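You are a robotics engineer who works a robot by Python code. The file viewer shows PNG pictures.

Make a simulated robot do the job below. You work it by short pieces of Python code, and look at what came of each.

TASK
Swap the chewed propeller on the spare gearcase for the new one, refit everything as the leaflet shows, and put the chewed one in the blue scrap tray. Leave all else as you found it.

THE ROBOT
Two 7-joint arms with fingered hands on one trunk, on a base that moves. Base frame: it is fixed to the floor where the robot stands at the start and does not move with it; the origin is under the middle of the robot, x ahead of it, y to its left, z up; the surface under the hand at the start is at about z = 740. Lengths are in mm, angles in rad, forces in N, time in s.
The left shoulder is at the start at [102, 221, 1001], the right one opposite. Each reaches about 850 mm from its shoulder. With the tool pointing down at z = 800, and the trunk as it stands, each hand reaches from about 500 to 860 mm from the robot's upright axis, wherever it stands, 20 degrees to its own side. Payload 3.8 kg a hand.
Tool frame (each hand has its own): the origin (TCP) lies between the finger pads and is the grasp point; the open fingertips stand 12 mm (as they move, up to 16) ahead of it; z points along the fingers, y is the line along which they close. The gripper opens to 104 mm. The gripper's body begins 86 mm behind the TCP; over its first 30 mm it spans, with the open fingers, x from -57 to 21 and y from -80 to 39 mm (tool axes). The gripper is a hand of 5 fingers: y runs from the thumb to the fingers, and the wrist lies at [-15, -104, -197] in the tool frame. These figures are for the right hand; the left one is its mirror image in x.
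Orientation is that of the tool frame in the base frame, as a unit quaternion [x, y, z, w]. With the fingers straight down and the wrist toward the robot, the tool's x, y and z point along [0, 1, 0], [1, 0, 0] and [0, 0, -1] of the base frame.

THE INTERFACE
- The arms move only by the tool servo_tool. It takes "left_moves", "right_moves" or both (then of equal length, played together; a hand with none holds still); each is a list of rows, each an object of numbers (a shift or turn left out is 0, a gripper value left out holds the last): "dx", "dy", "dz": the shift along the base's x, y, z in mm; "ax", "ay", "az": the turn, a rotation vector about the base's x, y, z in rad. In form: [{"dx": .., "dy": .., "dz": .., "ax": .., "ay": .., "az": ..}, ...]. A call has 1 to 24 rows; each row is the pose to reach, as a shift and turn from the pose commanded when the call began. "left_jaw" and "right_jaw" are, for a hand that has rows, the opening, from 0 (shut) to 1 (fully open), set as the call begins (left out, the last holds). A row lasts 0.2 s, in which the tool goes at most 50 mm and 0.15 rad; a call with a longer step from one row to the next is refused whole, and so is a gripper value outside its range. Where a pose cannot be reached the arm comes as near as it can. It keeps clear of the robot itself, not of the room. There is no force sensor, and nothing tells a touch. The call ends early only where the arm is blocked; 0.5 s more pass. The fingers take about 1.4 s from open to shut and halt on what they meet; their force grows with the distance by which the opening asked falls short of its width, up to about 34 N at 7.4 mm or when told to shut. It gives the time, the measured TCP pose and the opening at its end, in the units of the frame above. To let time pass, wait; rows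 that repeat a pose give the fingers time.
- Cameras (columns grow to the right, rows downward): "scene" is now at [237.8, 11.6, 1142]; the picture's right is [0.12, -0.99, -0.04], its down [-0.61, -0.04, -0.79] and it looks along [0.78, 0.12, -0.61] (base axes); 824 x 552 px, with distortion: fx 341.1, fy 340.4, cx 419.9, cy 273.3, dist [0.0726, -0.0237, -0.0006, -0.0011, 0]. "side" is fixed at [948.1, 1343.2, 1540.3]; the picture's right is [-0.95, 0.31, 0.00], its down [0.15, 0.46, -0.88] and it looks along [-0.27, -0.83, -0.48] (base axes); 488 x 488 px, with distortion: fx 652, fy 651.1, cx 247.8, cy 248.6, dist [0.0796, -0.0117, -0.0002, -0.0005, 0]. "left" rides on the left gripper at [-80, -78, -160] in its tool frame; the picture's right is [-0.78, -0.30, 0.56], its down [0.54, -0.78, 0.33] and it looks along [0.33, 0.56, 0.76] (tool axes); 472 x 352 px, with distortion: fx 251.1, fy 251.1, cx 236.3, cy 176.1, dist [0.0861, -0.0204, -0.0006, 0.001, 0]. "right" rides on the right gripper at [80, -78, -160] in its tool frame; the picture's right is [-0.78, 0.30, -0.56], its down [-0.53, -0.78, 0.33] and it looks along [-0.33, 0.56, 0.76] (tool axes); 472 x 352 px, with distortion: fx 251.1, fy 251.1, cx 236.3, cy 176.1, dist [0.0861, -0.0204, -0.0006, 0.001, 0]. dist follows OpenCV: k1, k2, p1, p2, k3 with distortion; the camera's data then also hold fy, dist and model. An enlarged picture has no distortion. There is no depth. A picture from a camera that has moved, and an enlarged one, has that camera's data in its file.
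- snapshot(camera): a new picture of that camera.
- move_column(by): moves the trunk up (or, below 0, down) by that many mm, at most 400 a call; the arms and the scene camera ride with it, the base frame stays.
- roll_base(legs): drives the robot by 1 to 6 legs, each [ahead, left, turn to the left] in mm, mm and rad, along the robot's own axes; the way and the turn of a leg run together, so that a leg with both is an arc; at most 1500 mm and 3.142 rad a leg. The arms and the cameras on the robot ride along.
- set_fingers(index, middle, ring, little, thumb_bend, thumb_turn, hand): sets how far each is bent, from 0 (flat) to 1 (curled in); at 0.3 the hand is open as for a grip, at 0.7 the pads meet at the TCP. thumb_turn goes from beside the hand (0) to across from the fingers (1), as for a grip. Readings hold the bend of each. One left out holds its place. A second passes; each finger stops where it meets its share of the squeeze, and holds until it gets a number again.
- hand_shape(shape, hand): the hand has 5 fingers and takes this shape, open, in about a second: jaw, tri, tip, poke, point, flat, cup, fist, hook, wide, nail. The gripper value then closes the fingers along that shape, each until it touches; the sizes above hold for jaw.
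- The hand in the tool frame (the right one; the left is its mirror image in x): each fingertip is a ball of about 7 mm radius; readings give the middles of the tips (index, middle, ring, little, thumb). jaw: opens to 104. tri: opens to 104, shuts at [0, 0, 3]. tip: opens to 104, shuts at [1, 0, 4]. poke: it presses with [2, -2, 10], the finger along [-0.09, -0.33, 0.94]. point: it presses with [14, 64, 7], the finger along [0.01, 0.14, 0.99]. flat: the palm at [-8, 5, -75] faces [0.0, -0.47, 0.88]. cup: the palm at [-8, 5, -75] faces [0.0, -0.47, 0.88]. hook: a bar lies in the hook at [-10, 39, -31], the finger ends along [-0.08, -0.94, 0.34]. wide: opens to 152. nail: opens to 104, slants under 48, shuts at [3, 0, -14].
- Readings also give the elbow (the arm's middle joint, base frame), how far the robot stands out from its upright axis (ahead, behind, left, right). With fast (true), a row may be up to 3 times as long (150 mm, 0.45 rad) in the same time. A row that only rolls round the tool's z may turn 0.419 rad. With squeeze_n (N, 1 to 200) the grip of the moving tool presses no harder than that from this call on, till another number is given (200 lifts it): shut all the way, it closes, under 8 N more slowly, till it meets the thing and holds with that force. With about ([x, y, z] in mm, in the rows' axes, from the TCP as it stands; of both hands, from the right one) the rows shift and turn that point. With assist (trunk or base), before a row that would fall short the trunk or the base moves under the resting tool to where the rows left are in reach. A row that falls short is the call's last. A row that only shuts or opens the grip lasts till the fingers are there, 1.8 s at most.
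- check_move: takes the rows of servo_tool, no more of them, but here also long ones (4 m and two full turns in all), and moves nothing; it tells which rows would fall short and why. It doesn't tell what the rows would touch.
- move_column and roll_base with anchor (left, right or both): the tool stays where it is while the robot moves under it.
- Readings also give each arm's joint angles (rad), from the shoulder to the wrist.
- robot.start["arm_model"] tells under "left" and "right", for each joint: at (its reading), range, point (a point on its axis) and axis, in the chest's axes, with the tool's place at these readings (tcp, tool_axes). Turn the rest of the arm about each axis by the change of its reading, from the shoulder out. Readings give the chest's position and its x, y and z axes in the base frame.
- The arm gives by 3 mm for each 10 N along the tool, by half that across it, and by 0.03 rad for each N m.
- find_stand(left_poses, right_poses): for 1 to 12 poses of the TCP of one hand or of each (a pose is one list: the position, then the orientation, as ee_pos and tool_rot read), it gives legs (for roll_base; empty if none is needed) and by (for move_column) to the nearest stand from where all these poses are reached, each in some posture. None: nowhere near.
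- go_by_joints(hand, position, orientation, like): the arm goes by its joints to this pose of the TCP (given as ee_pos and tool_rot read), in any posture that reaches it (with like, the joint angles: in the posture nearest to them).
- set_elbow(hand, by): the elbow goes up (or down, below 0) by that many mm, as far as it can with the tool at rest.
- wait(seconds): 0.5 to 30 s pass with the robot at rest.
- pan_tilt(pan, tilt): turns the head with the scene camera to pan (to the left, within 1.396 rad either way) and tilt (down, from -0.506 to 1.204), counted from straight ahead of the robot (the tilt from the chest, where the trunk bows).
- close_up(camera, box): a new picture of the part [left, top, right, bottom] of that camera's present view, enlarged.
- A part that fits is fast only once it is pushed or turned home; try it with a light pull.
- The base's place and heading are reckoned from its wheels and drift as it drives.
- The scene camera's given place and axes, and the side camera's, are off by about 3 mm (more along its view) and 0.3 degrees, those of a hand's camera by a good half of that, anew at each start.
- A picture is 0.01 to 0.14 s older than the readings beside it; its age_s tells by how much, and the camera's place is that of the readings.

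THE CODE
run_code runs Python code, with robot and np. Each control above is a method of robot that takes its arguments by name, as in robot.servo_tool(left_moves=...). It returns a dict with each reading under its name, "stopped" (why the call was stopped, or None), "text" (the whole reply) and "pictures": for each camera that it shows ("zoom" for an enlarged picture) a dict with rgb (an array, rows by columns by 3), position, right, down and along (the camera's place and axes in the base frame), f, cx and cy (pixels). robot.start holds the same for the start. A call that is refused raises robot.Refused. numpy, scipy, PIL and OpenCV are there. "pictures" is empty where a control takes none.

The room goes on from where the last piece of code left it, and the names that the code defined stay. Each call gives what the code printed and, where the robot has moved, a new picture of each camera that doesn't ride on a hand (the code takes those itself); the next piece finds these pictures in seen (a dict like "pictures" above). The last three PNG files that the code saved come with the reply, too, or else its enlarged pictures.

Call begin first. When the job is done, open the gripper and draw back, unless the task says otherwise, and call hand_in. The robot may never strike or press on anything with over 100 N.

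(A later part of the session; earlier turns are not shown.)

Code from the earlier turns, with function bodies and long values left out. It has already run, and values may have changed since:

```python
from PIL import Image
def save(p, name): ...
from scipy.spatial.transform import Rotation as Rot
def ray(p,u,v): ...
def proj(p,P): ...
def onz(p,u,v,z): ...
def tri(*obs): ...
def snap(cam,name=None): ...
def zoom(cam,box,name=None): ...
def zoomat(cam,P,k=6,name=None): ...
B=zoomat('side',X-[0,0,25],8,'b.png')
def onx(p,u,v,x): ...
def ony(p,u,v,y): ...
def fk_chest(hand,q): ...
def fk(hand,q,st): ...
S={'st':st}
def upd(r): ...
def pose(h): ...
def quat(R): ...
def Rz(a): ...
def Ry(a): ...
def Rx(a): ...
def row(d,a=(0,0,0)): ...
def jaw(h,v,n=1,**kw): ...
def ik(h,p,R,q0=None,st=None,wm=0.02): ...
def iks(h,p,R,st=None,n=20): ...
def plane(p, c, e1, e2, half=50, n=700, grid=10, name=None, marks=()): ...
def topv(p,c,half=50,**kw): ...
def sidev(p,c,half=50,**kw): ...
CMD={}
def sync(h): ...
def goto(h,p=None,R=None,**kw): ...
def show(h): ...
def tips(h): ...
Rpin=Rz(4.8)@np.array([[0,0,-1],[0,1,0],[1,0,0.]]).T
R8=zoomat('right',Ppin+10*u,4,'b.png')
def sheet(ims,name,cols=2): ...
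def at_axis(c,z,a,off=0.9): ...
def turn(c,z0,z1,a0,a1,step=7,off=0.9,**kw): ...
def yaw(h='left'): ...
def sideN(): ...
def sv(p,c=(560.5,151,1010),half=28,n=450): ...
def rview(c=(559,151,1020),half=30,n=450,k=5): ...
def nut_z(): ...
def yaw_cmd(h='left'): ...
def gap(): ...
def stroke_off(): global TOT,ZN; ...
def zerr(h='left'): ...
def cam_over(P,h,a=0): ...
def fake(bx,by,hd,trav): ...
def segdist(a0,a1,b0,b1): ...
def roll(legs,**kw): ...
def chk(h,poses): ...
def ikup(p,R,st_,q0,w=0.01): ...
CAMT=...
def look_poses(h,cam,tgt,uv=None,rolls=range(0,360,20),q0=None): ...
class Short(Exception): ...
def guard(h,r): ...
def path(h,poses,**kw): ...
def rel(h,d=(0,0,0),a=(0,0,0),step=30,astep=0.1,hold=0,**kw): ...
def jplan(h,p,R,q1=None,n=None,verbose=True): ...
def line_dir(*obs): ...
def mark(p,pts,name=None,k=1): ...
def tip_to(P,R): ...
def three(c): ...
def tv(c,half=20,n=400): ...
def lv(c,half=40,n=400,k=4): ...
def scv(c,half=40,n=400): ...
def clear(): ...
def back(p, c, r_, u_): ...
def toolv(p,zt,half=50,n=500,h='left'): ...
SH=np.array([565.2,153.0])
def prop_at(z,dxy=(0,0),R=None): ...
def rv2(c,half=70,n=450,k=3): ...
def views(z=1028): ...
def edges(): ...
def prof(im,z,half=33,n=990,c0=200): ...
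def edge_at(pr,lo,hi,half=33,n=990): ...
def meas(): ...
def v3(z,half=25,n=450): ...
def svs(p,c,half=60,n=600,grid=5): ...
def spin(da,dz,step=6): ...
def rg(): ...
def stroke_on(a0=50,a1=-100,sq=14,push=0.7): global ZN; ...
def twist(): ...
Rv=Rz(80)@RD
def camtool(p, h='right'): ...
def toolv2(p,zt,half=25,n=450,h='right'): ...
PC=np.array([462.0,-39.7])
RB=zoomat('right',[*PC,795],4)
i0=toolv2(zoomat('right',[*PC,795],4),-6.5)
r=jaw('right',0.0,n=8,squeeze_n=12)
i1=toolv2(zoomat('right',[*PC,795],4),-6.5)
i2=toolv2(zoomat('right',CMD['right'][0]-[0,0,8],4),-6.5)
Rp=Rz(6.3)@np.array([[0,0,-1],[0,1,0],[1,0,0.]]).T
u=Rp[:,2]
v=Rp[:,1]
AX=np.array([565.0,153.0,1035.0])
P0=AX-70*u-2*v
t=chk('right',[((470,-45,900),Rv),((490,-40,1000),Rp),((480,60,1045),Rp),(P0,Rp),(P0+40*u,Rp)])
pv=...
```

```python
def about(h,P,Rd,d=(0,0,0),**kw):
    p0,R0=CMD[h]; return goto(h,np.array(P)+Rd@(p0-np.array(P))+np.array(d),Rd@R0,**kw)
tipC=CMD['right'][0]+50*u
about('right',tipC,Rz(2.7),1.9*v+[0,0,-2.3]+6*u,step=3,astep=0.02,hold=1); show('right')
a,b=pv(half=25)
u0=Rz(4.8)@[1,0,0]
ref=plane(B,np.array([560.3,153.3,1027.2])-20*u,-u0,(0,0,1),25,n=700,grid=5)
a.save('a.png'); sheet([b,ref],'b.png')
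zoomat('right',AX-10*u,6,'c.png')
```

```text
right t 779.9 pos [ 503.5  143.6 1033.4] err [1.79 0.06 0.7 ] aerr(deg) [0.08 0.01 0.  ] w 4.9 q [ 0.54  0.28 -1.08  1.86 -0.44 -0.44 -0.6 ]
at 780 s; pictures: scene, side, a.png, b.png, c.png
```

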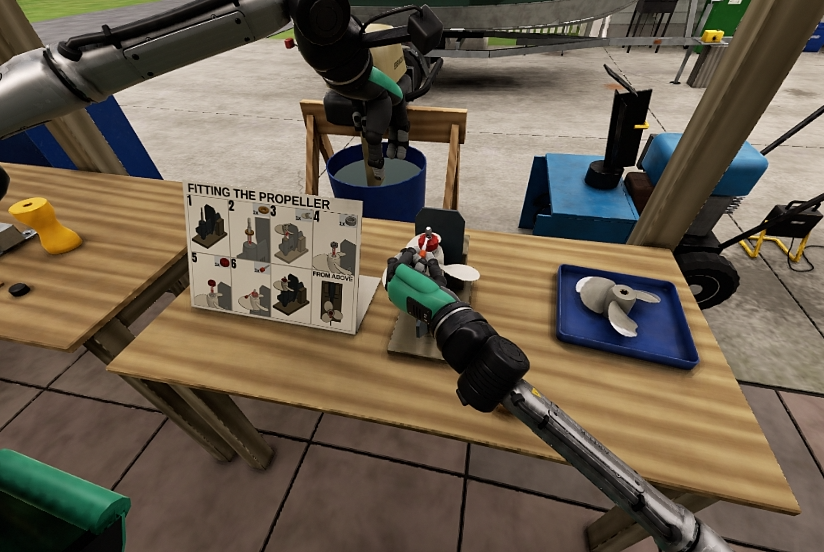

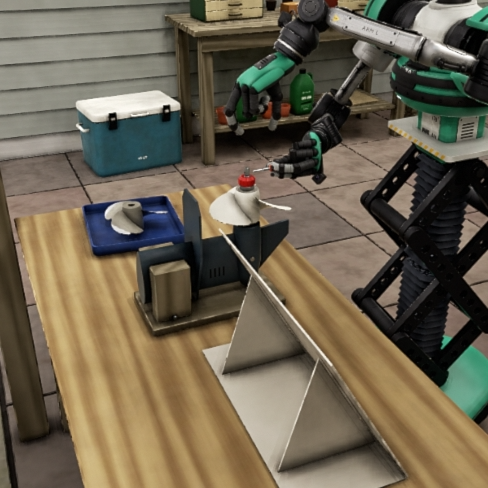

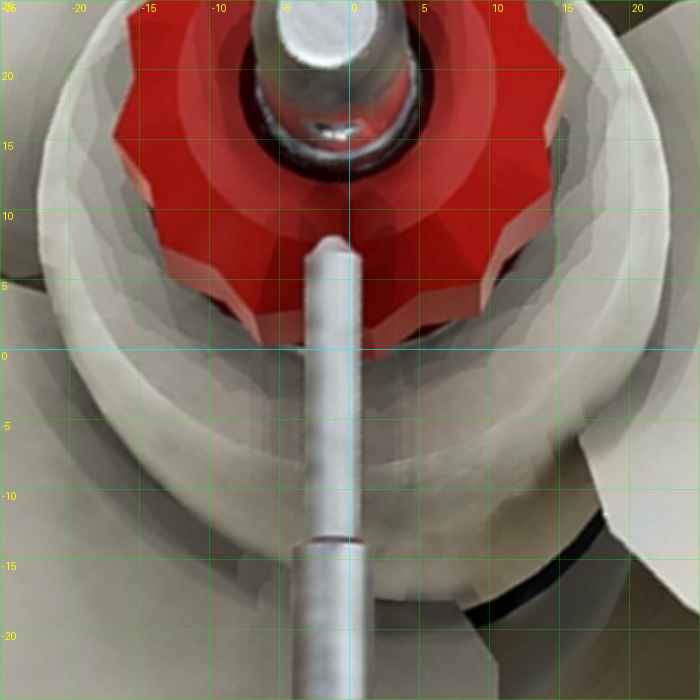

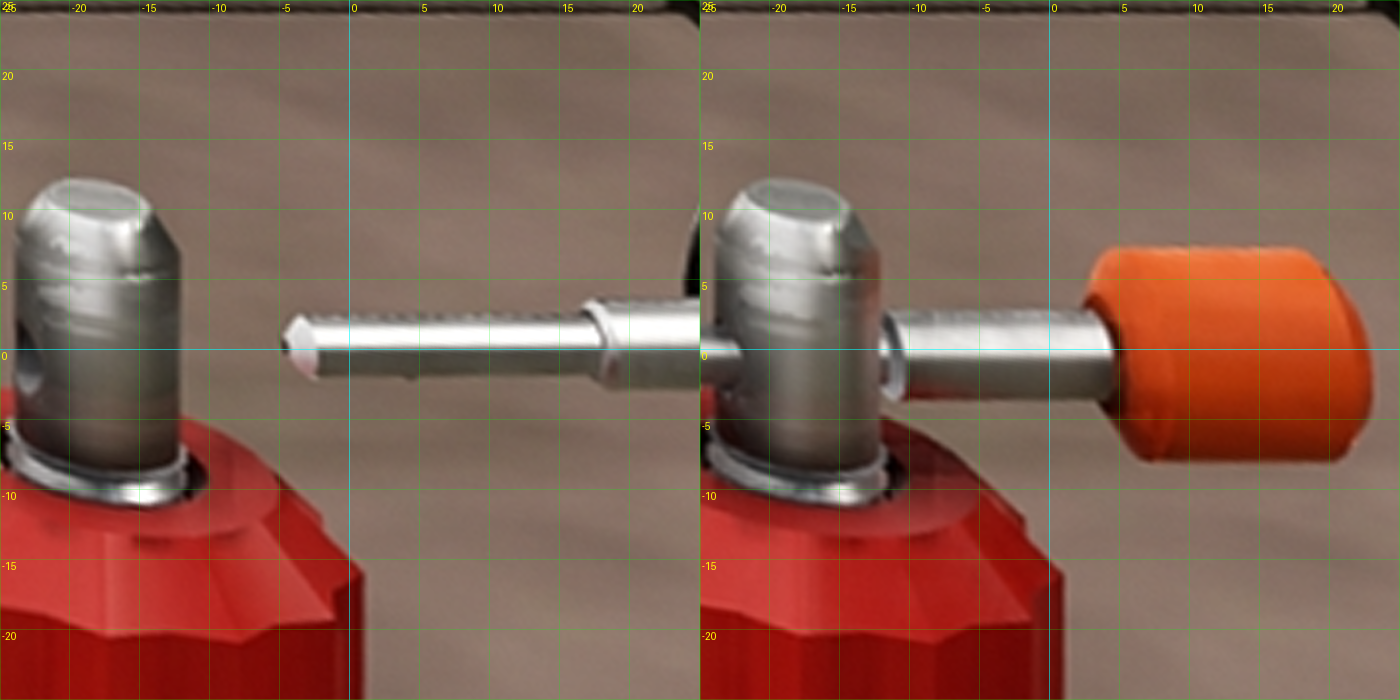

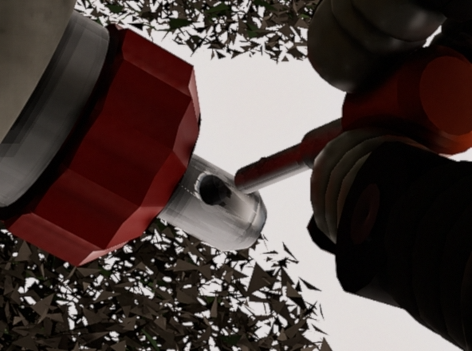

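```python
rel('right',5.5*u+[0,0,-0.6]-0.1*v,step=2,hold=1); show('right')
a0,b0=pv(half=25)
rel('right',5.5*u,step=1.5,hold=1); show('right'); print(S['st']['right_fingertips'])
a1,b1=pv(half=25)
sheet([x.resize((500,500)) for x in (a0,b0,a1,b1)],'a.png',2)
zoomat('right',AX-10*u,6,'c.png')
```

```text
right t 780.8 pos [ 507.7  145.4 1032.6] err [0.51 1.35 0.5 ] aerr(deg) [0.16 0.01 0.08] w 4.9 q [ 0.55  0.28 -1.08  1.84 -0.43 -0.43 -0.6 ]
right t 782.3 pos [ 515.1  144.5 1032.2] err [ 2.44 -0.15  0.1 ] aerr(deg) [ 0.   -0.    0.08] w 5.4 q [ 0.56  0.28 -1.08  1.83 -0.42 -0.42 -0.6 ]
[[8.7, 6.9, 3.5], [-8.5, 9.9, 3.0], [-24.6, -4.4, -65.7], [-37.0, -5.0, -70.9], [0.9, -10.5, 2.8]]
at 782 s; pictures: scene, side, a.png, c.png
```

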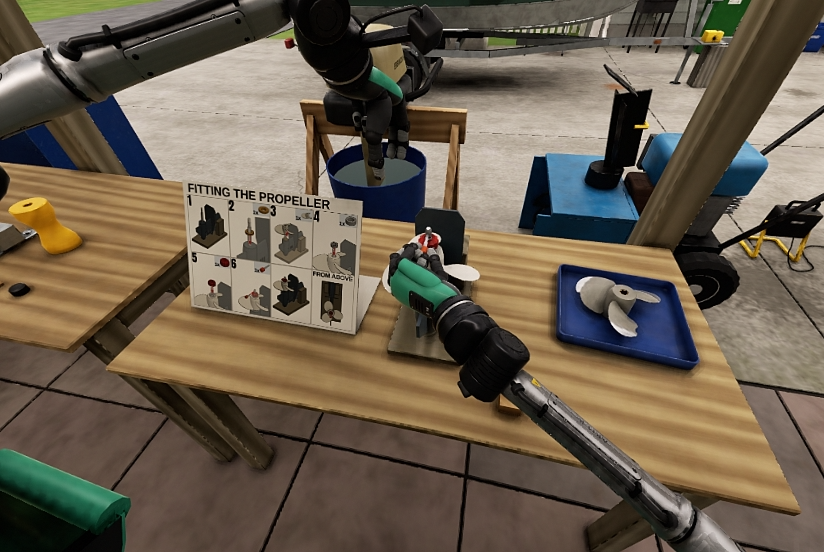

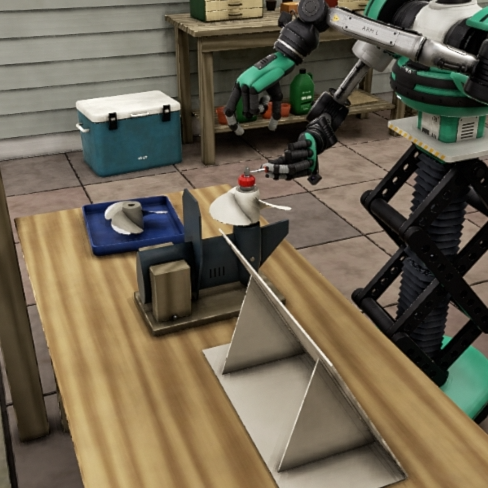

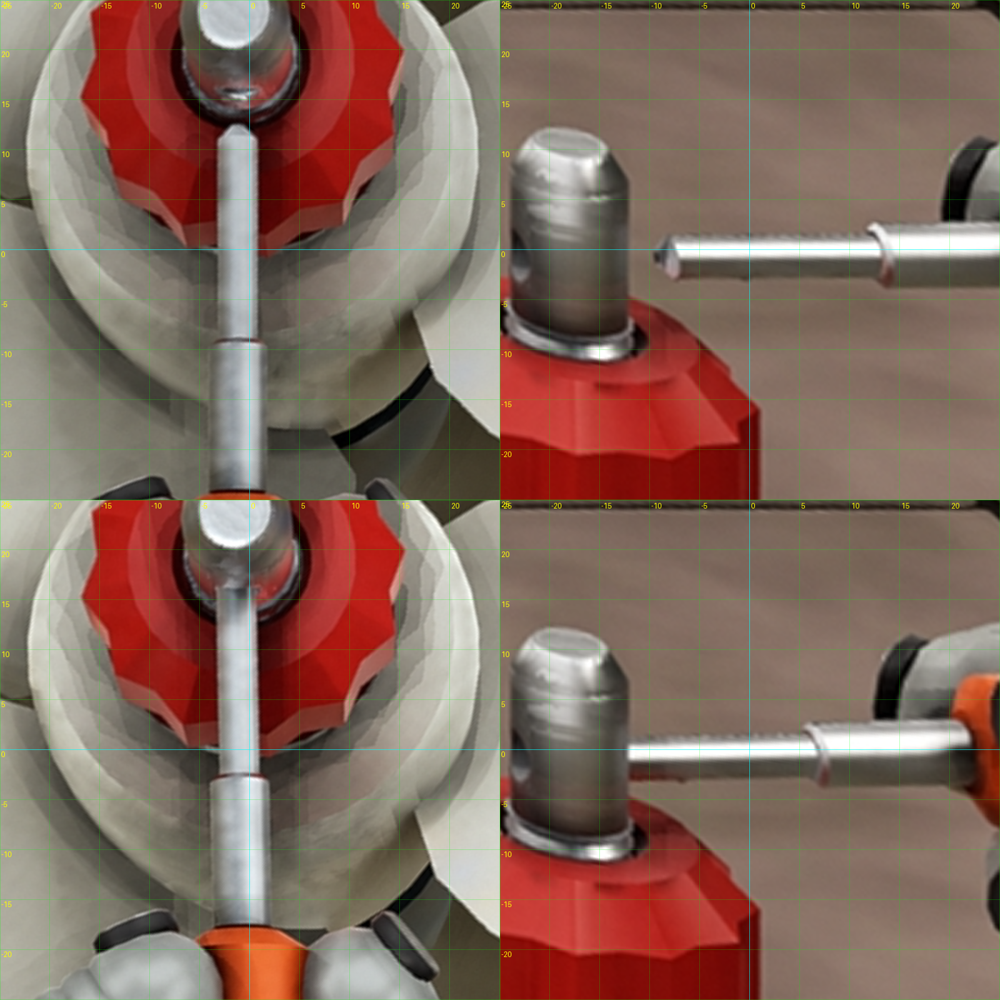

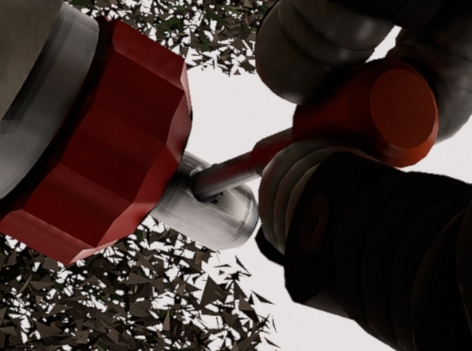

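```python
rel('right',10*u,step=1.5,hold=1); show('right'); print(S['st']['right_fingertips'])
a0,b0=pv(AX-8*u,half=30)
ft=np.array(S['st']['right_fingertips'])
er=(pose('right')[0]-CMD['right'][0]-[1.4,0.3,0.4])@u; print(er)
if er>-3.5:
    rel('right',8.5*u,step=1.2,hold=2); show('right'); print(S['st']['right_fingertips'])
a1,b1=pv(AX-8*u,half=30)
sheet([x.resize((500,500)) for x in (a0,b0,a1,b1)],'a.png',2)
```

```text
right t 784.1 pos [ 523.8  145.5 1033.3] err [ 1.2  -0.25  1.2 ] aerr(deg) [0.08 0.01 0.  ] w 5.5 q [ 0.58  0.26 -1.07  1.79 -0.41 -0.41 -0.6 ]
[[8.7, 6.9, 3.5], [-8.5, 9.9, 3.0], [-24.6, -4.4, -65.7], [-37.0, -5.0, -70.9], [0.9, -10.5, 2.8]]
-0.25417058080235333
right t 786.2 pos [ 527.4  147.2 1033.2] err [-3.64  0.52  1.1 ] aerr(deg) [0.16 0.01 0.24] w 5.6 q [ 0.6   0.26 -1.07  1.77 -0.4  -0.4  -0.6 ]
[[8.7, 6.9, 3.5], [-8.5, 9.9, 3.0], [-24.6, -4.4, -65.7], [-37.0, -5.0, -70.9], [0.9, -10.5, 2.8]]
at 786 s; pictures: scene, side, a.png
```

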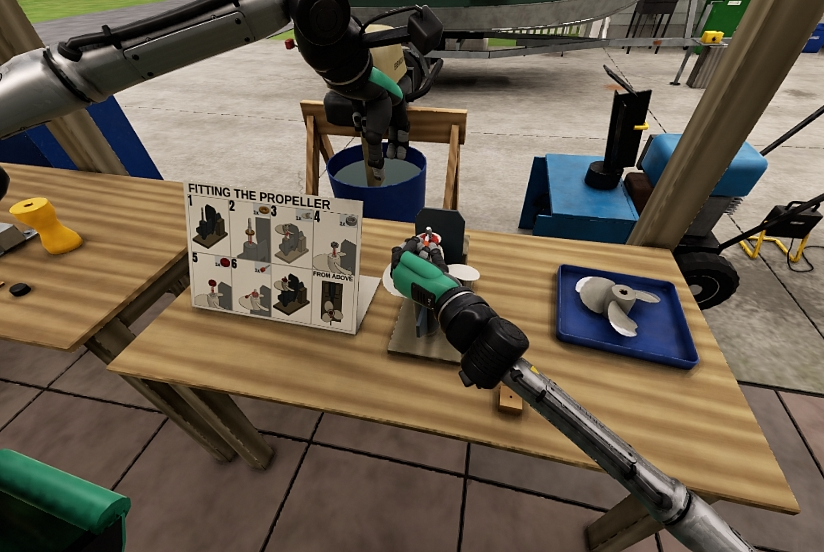

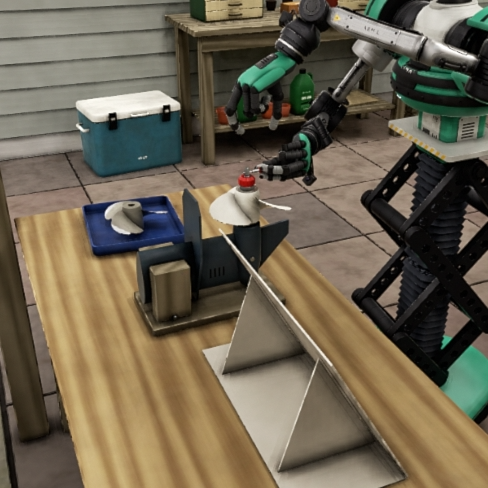

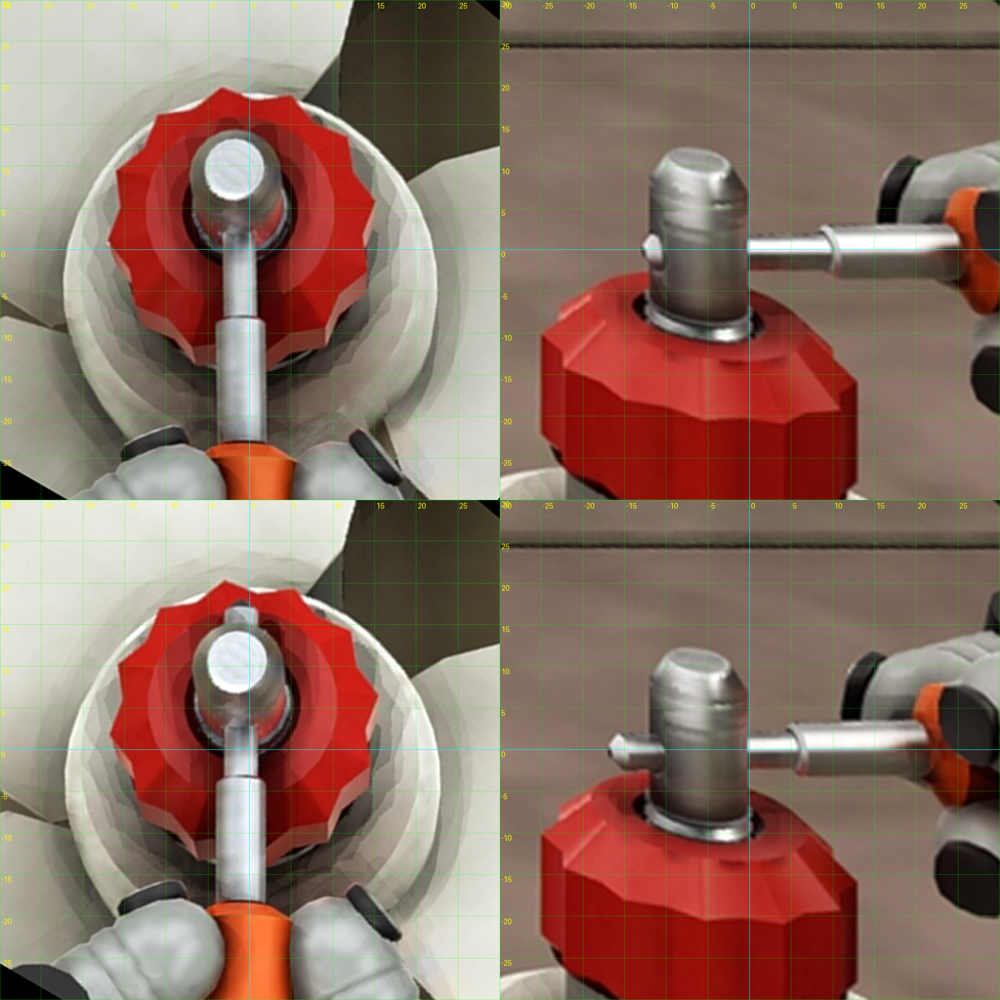

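```python
jaw('right',0.0,n=2,squeeze_n=20)
ims=[]
for i in range(3):
    rel('right',2*u,step=1,hold=2)
    er=(pose('right')[0]-CMD['right'][0]-[1.4,0.3,0.4])@u; print(round(er,1),pose('right')[0],S['st']['right_fingertips'][:2],S['st']['right_fingertips'][4])
    a1,b1=pv(AX-8*u,half=30); ims+=[a1.resize((450,450)),b1.resize((450,450))]
    if pose('right')[0][0]>531.5: break
sheet(ims,'a.png',2)
```

```text
-2.5 [ 532.   146.9 1032.6] [[7.4, 7.5, 2.5], [-7.5, 10.2, 2.8]] [0.9, -10.5, 2.8]
at 788 s; pictures: scene, side, a.png
```

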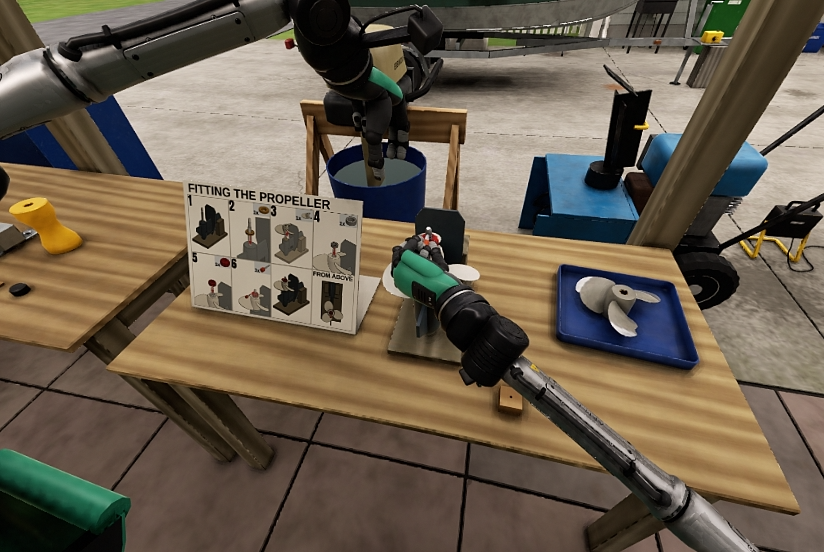

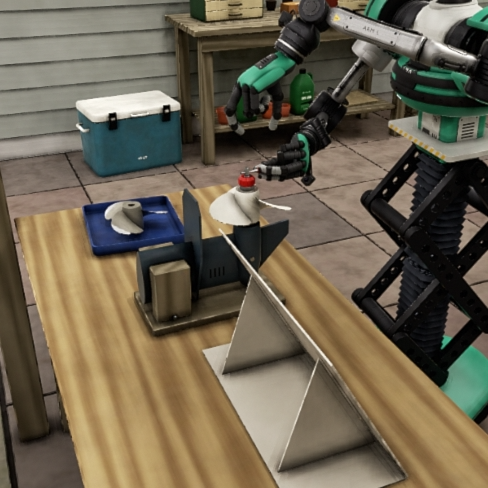

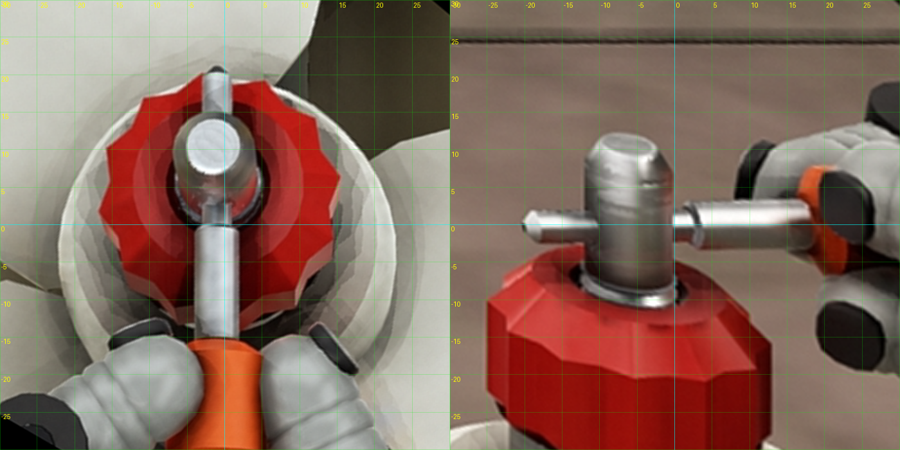

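```python
ref=plane(B,np.array([560.3,153.3,1027.2])-8*u,-u0,(0,0,1),30,n=700,grid=5).resize((450,450))
ims=[]
for i in range(2):
    rel('right',2.2*u,step=1.1,hold=2)
    er=(pose('right')[0]-CMD['right'][0]-[1.4,0.3,0.4])@u; print(round(er,1),pose('right')[0],S['st']['right_fingertips'][:2],S['st']['right_fingertips'][4])
    a1,b1=pv(AX-8*u,half=30); ims+=[a1.resize((450,450)),b1.resize((450,450)),ref]
    if er<-5: break
sheet(ims,'a.png',3)
```

```text
-3.8 [ 532.8  147.2 1031.7] [[7.4, 7.5, 2.5], [-7.5, 10.2, 2.8]] [0.9, -10.5, 2.8]
-3.6 [ 535.1  148.6 1033.5] [[7.4, 7.5, 2.5], [-7.5, 10.2, 2.8]] [0.9, -10.5, 2.8]
at 790 s; pictures: scene, side, a.png
```

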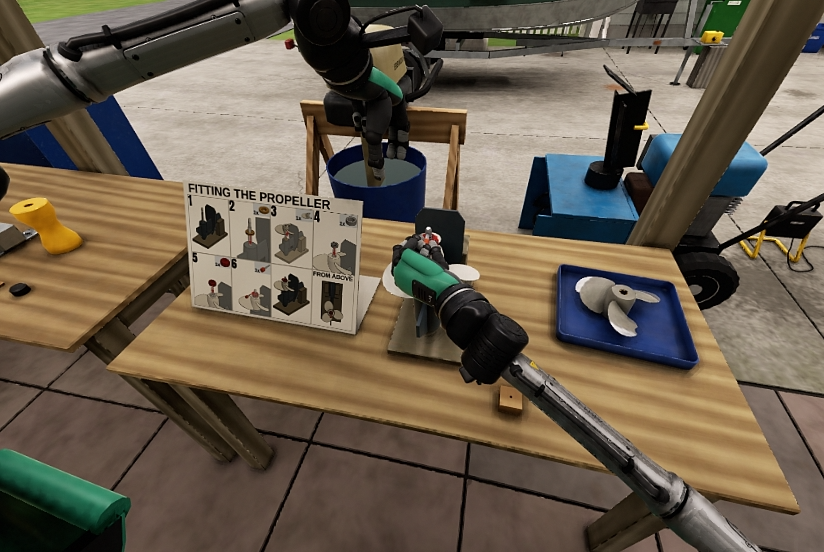

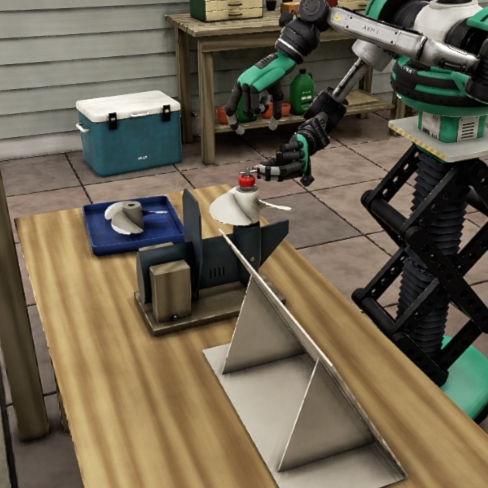

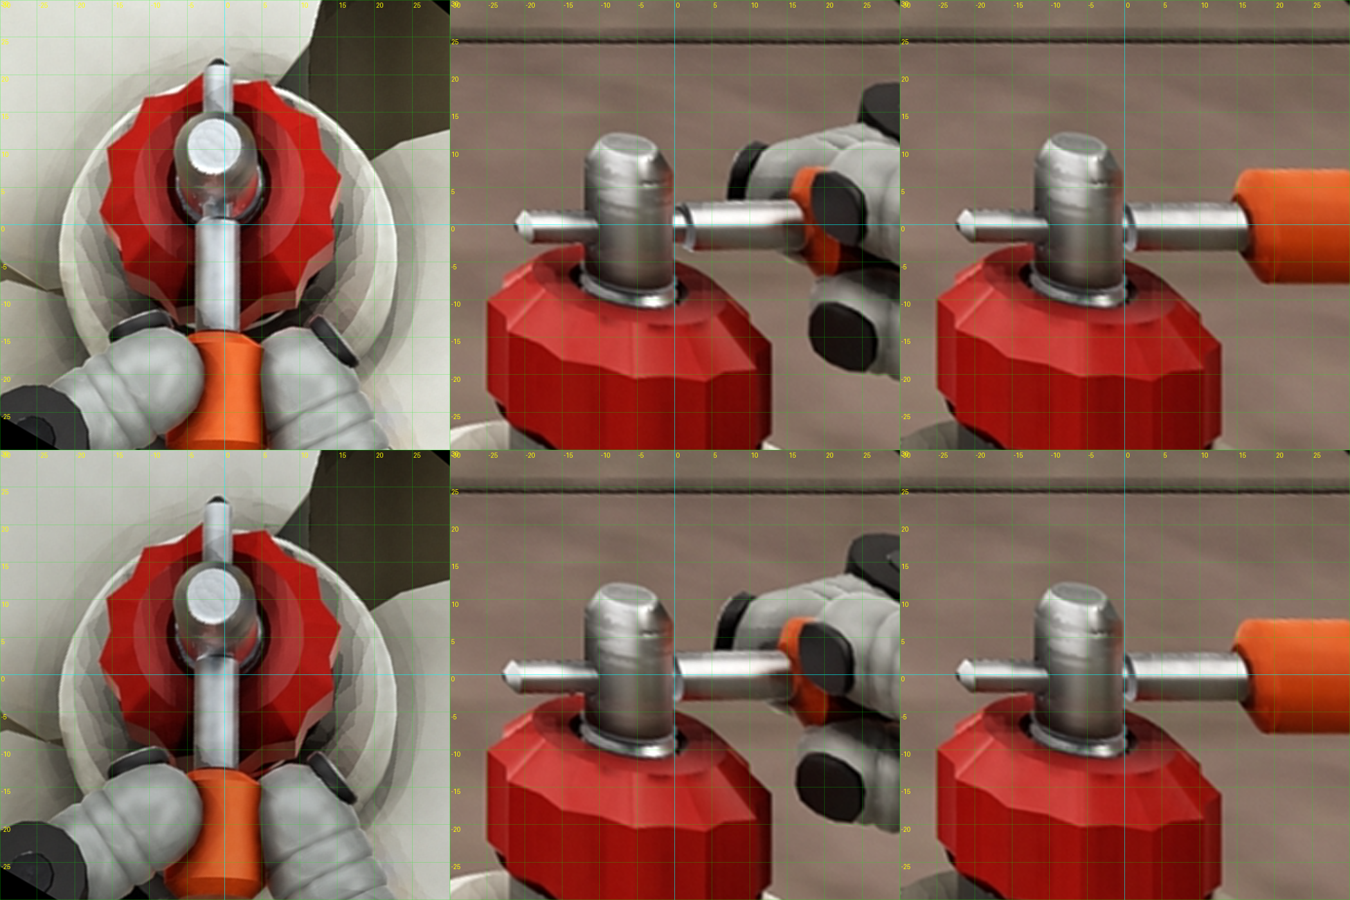

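```python
rel('right',-2.8*u,step=1.5,hold=1)
jaw('right',0.33,n=3); print(S['st']['right_fingertips'])
rel('right',-55*u,step=6)
goto('right',(480,-40,1085),Rpin,step=25)
a1,b1=pv(AX-8*u,half=40)
ref=plane(B,np.array([560.3,153.3,1027.2])-8*u,-u0,(0,0,1),40,n=700,grid=5)
sheet([x.resize((450,450)) for x in (a1,b1,ref)],'a.png',3)
Rf=zoomat('right',[*SH,980],2.2); svs(Rf,[*SH,980],100,700,grid=0).save('b.png')
zoom('side',[200,150,300,250],'c.png')
```

```text
[[9.1, 24.2, 4.0], [-8.8, 23.7, 3.5], [-24.5, -6.3, -54.6], [-36.0, -7.8, -62.2], [0.8, -25.0, 2.7]]
at 797 s; pictures: scene, side, a.png, b.png, c.png
```

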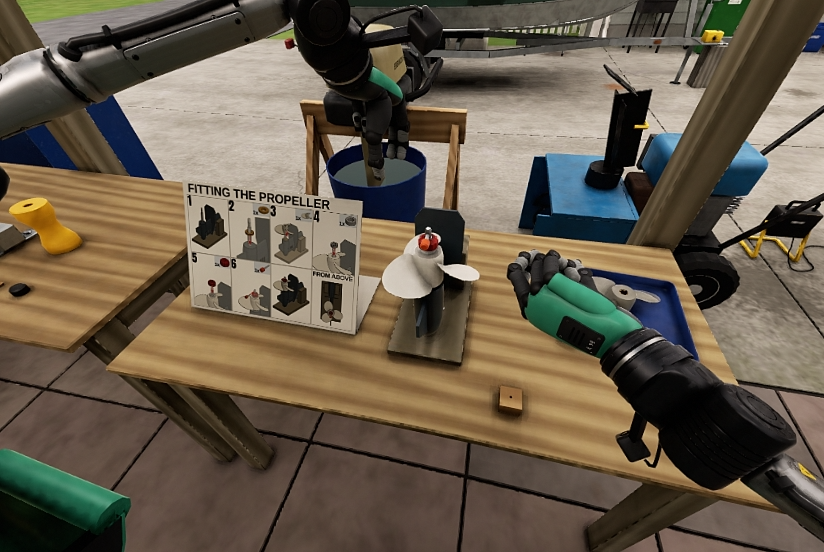

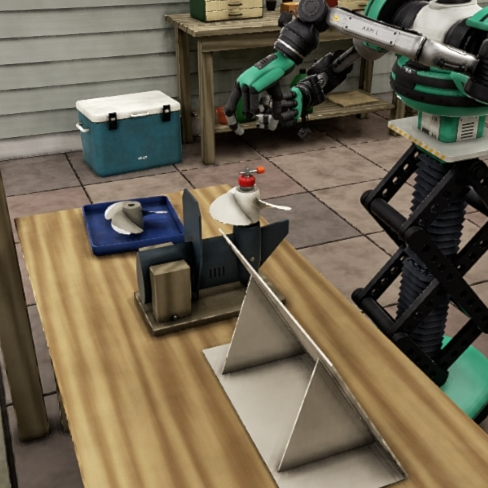

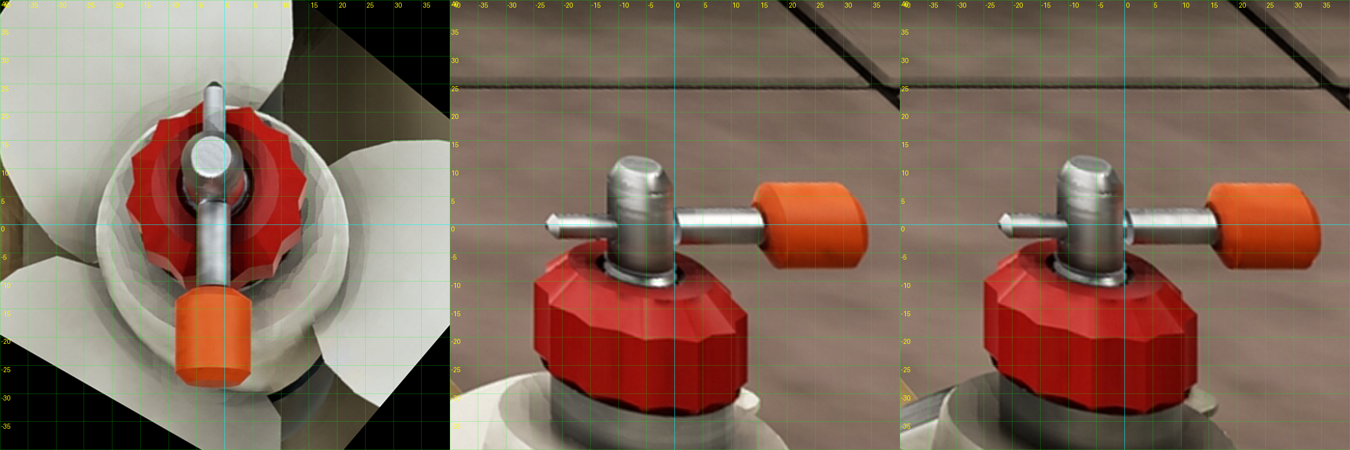

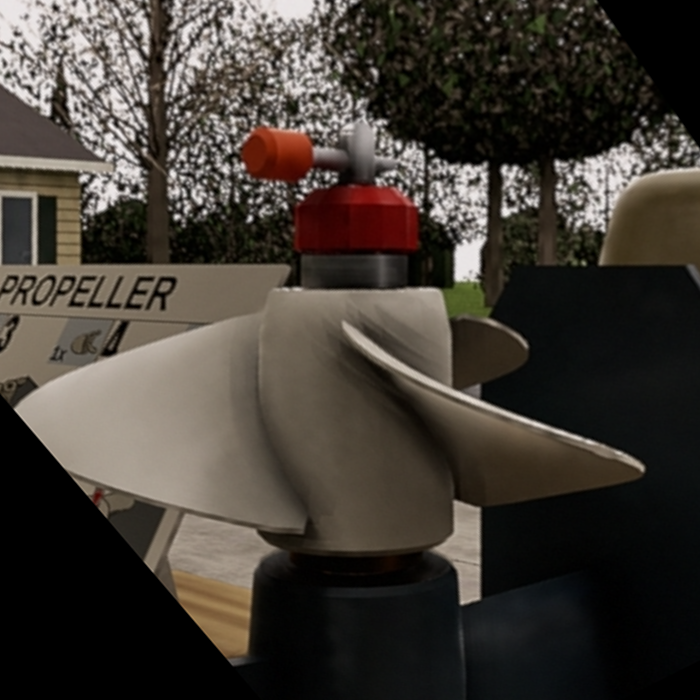

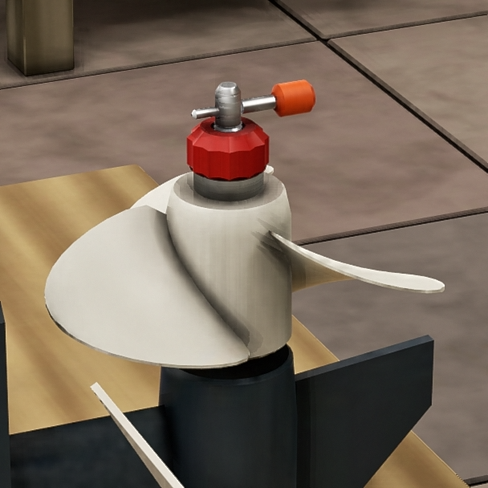

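```python
goto('left',(490,280,1220),step=25)
goto('right',(490,-170,1130),step=25)
for h in ('left','right'):
    upd(robot.hand_shape(shape='jaw',hand=h)); jaw(h,1.0,squeeze_n=200)
upd(robot.wait(seconds=3)); show('left'); show('right')
e=snap('side'); s=robot.start['pictures']['side']
df=np.abs(np.asarray(e['rgb']).astype(int)-np.asarray(s['rgb']).astype(int)).max(2)
sheet([Image.fromarray(np.asarray(s['rgb']).astype(np.uint8)),Image.fromarray(np.asarray(e['rgb']).astype(np.uint8)),Image.fromarray(np.clip(df*3,0,255).astype(np.uint8)).convert('RGB')],'a.png',3)
zoomat('side',[750,-250,780],4,'b.png')
zoomat('scene',[560,60,880],2,'c.png')
```

```text
left t 805.6 pos [ 491.3  279.9 1220.8] err [ 1.3 -0.1  0.8] aerr(deg) [0.08 0.08 0.  ] w 103.9 q [ 1.88  1.23 -1.34  1.93  1.4  -1.48  0.69]
right t 805.6 pos [ 491.7 -168.6 1130.5] err [1.7 1.4 0.5] aerr(deg) [0.08 0.08 0.14] w 98.0 q [-0.09  1.28 -0.14  2.37 -0.26 -0.07 -0.14]
at 806 s; pictures: scene, side, a.png, b.png, c.png
```

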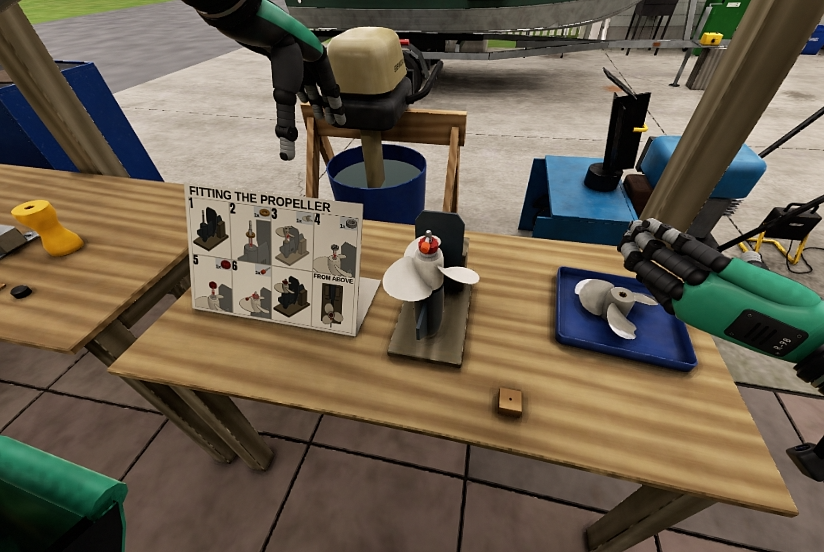

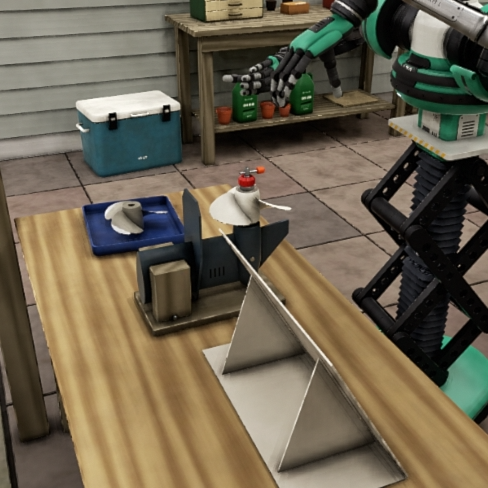

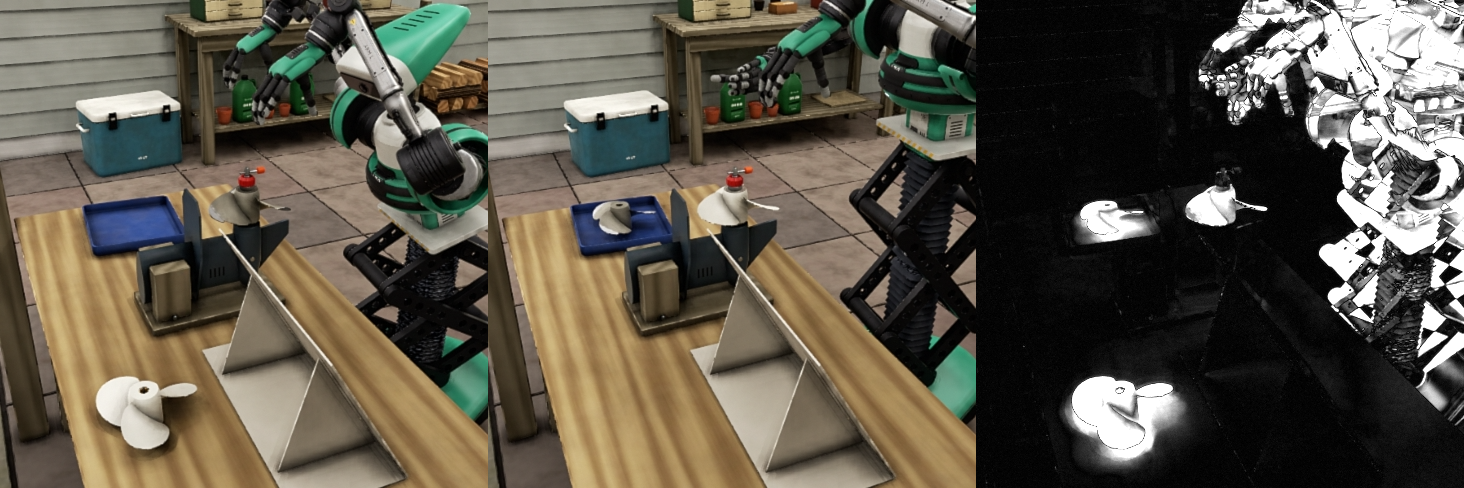

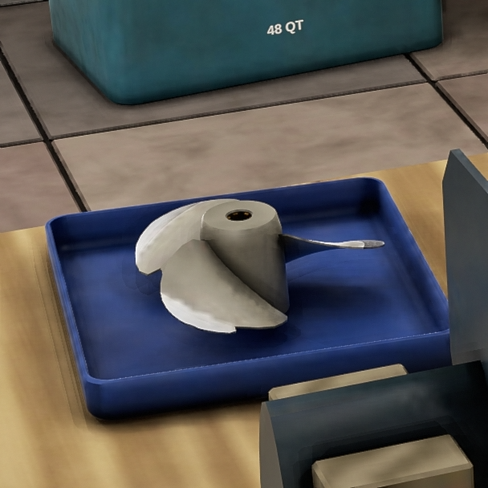

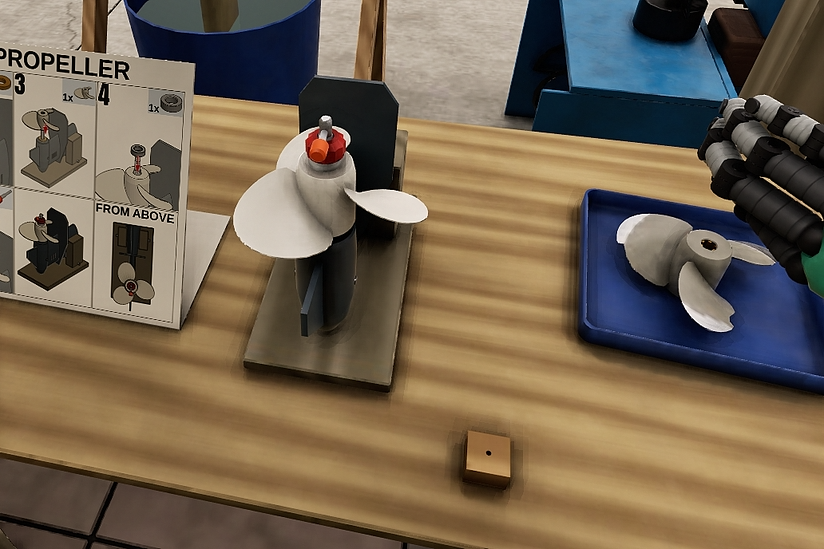

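Request:
hand_in()

```text
Handed in.
```

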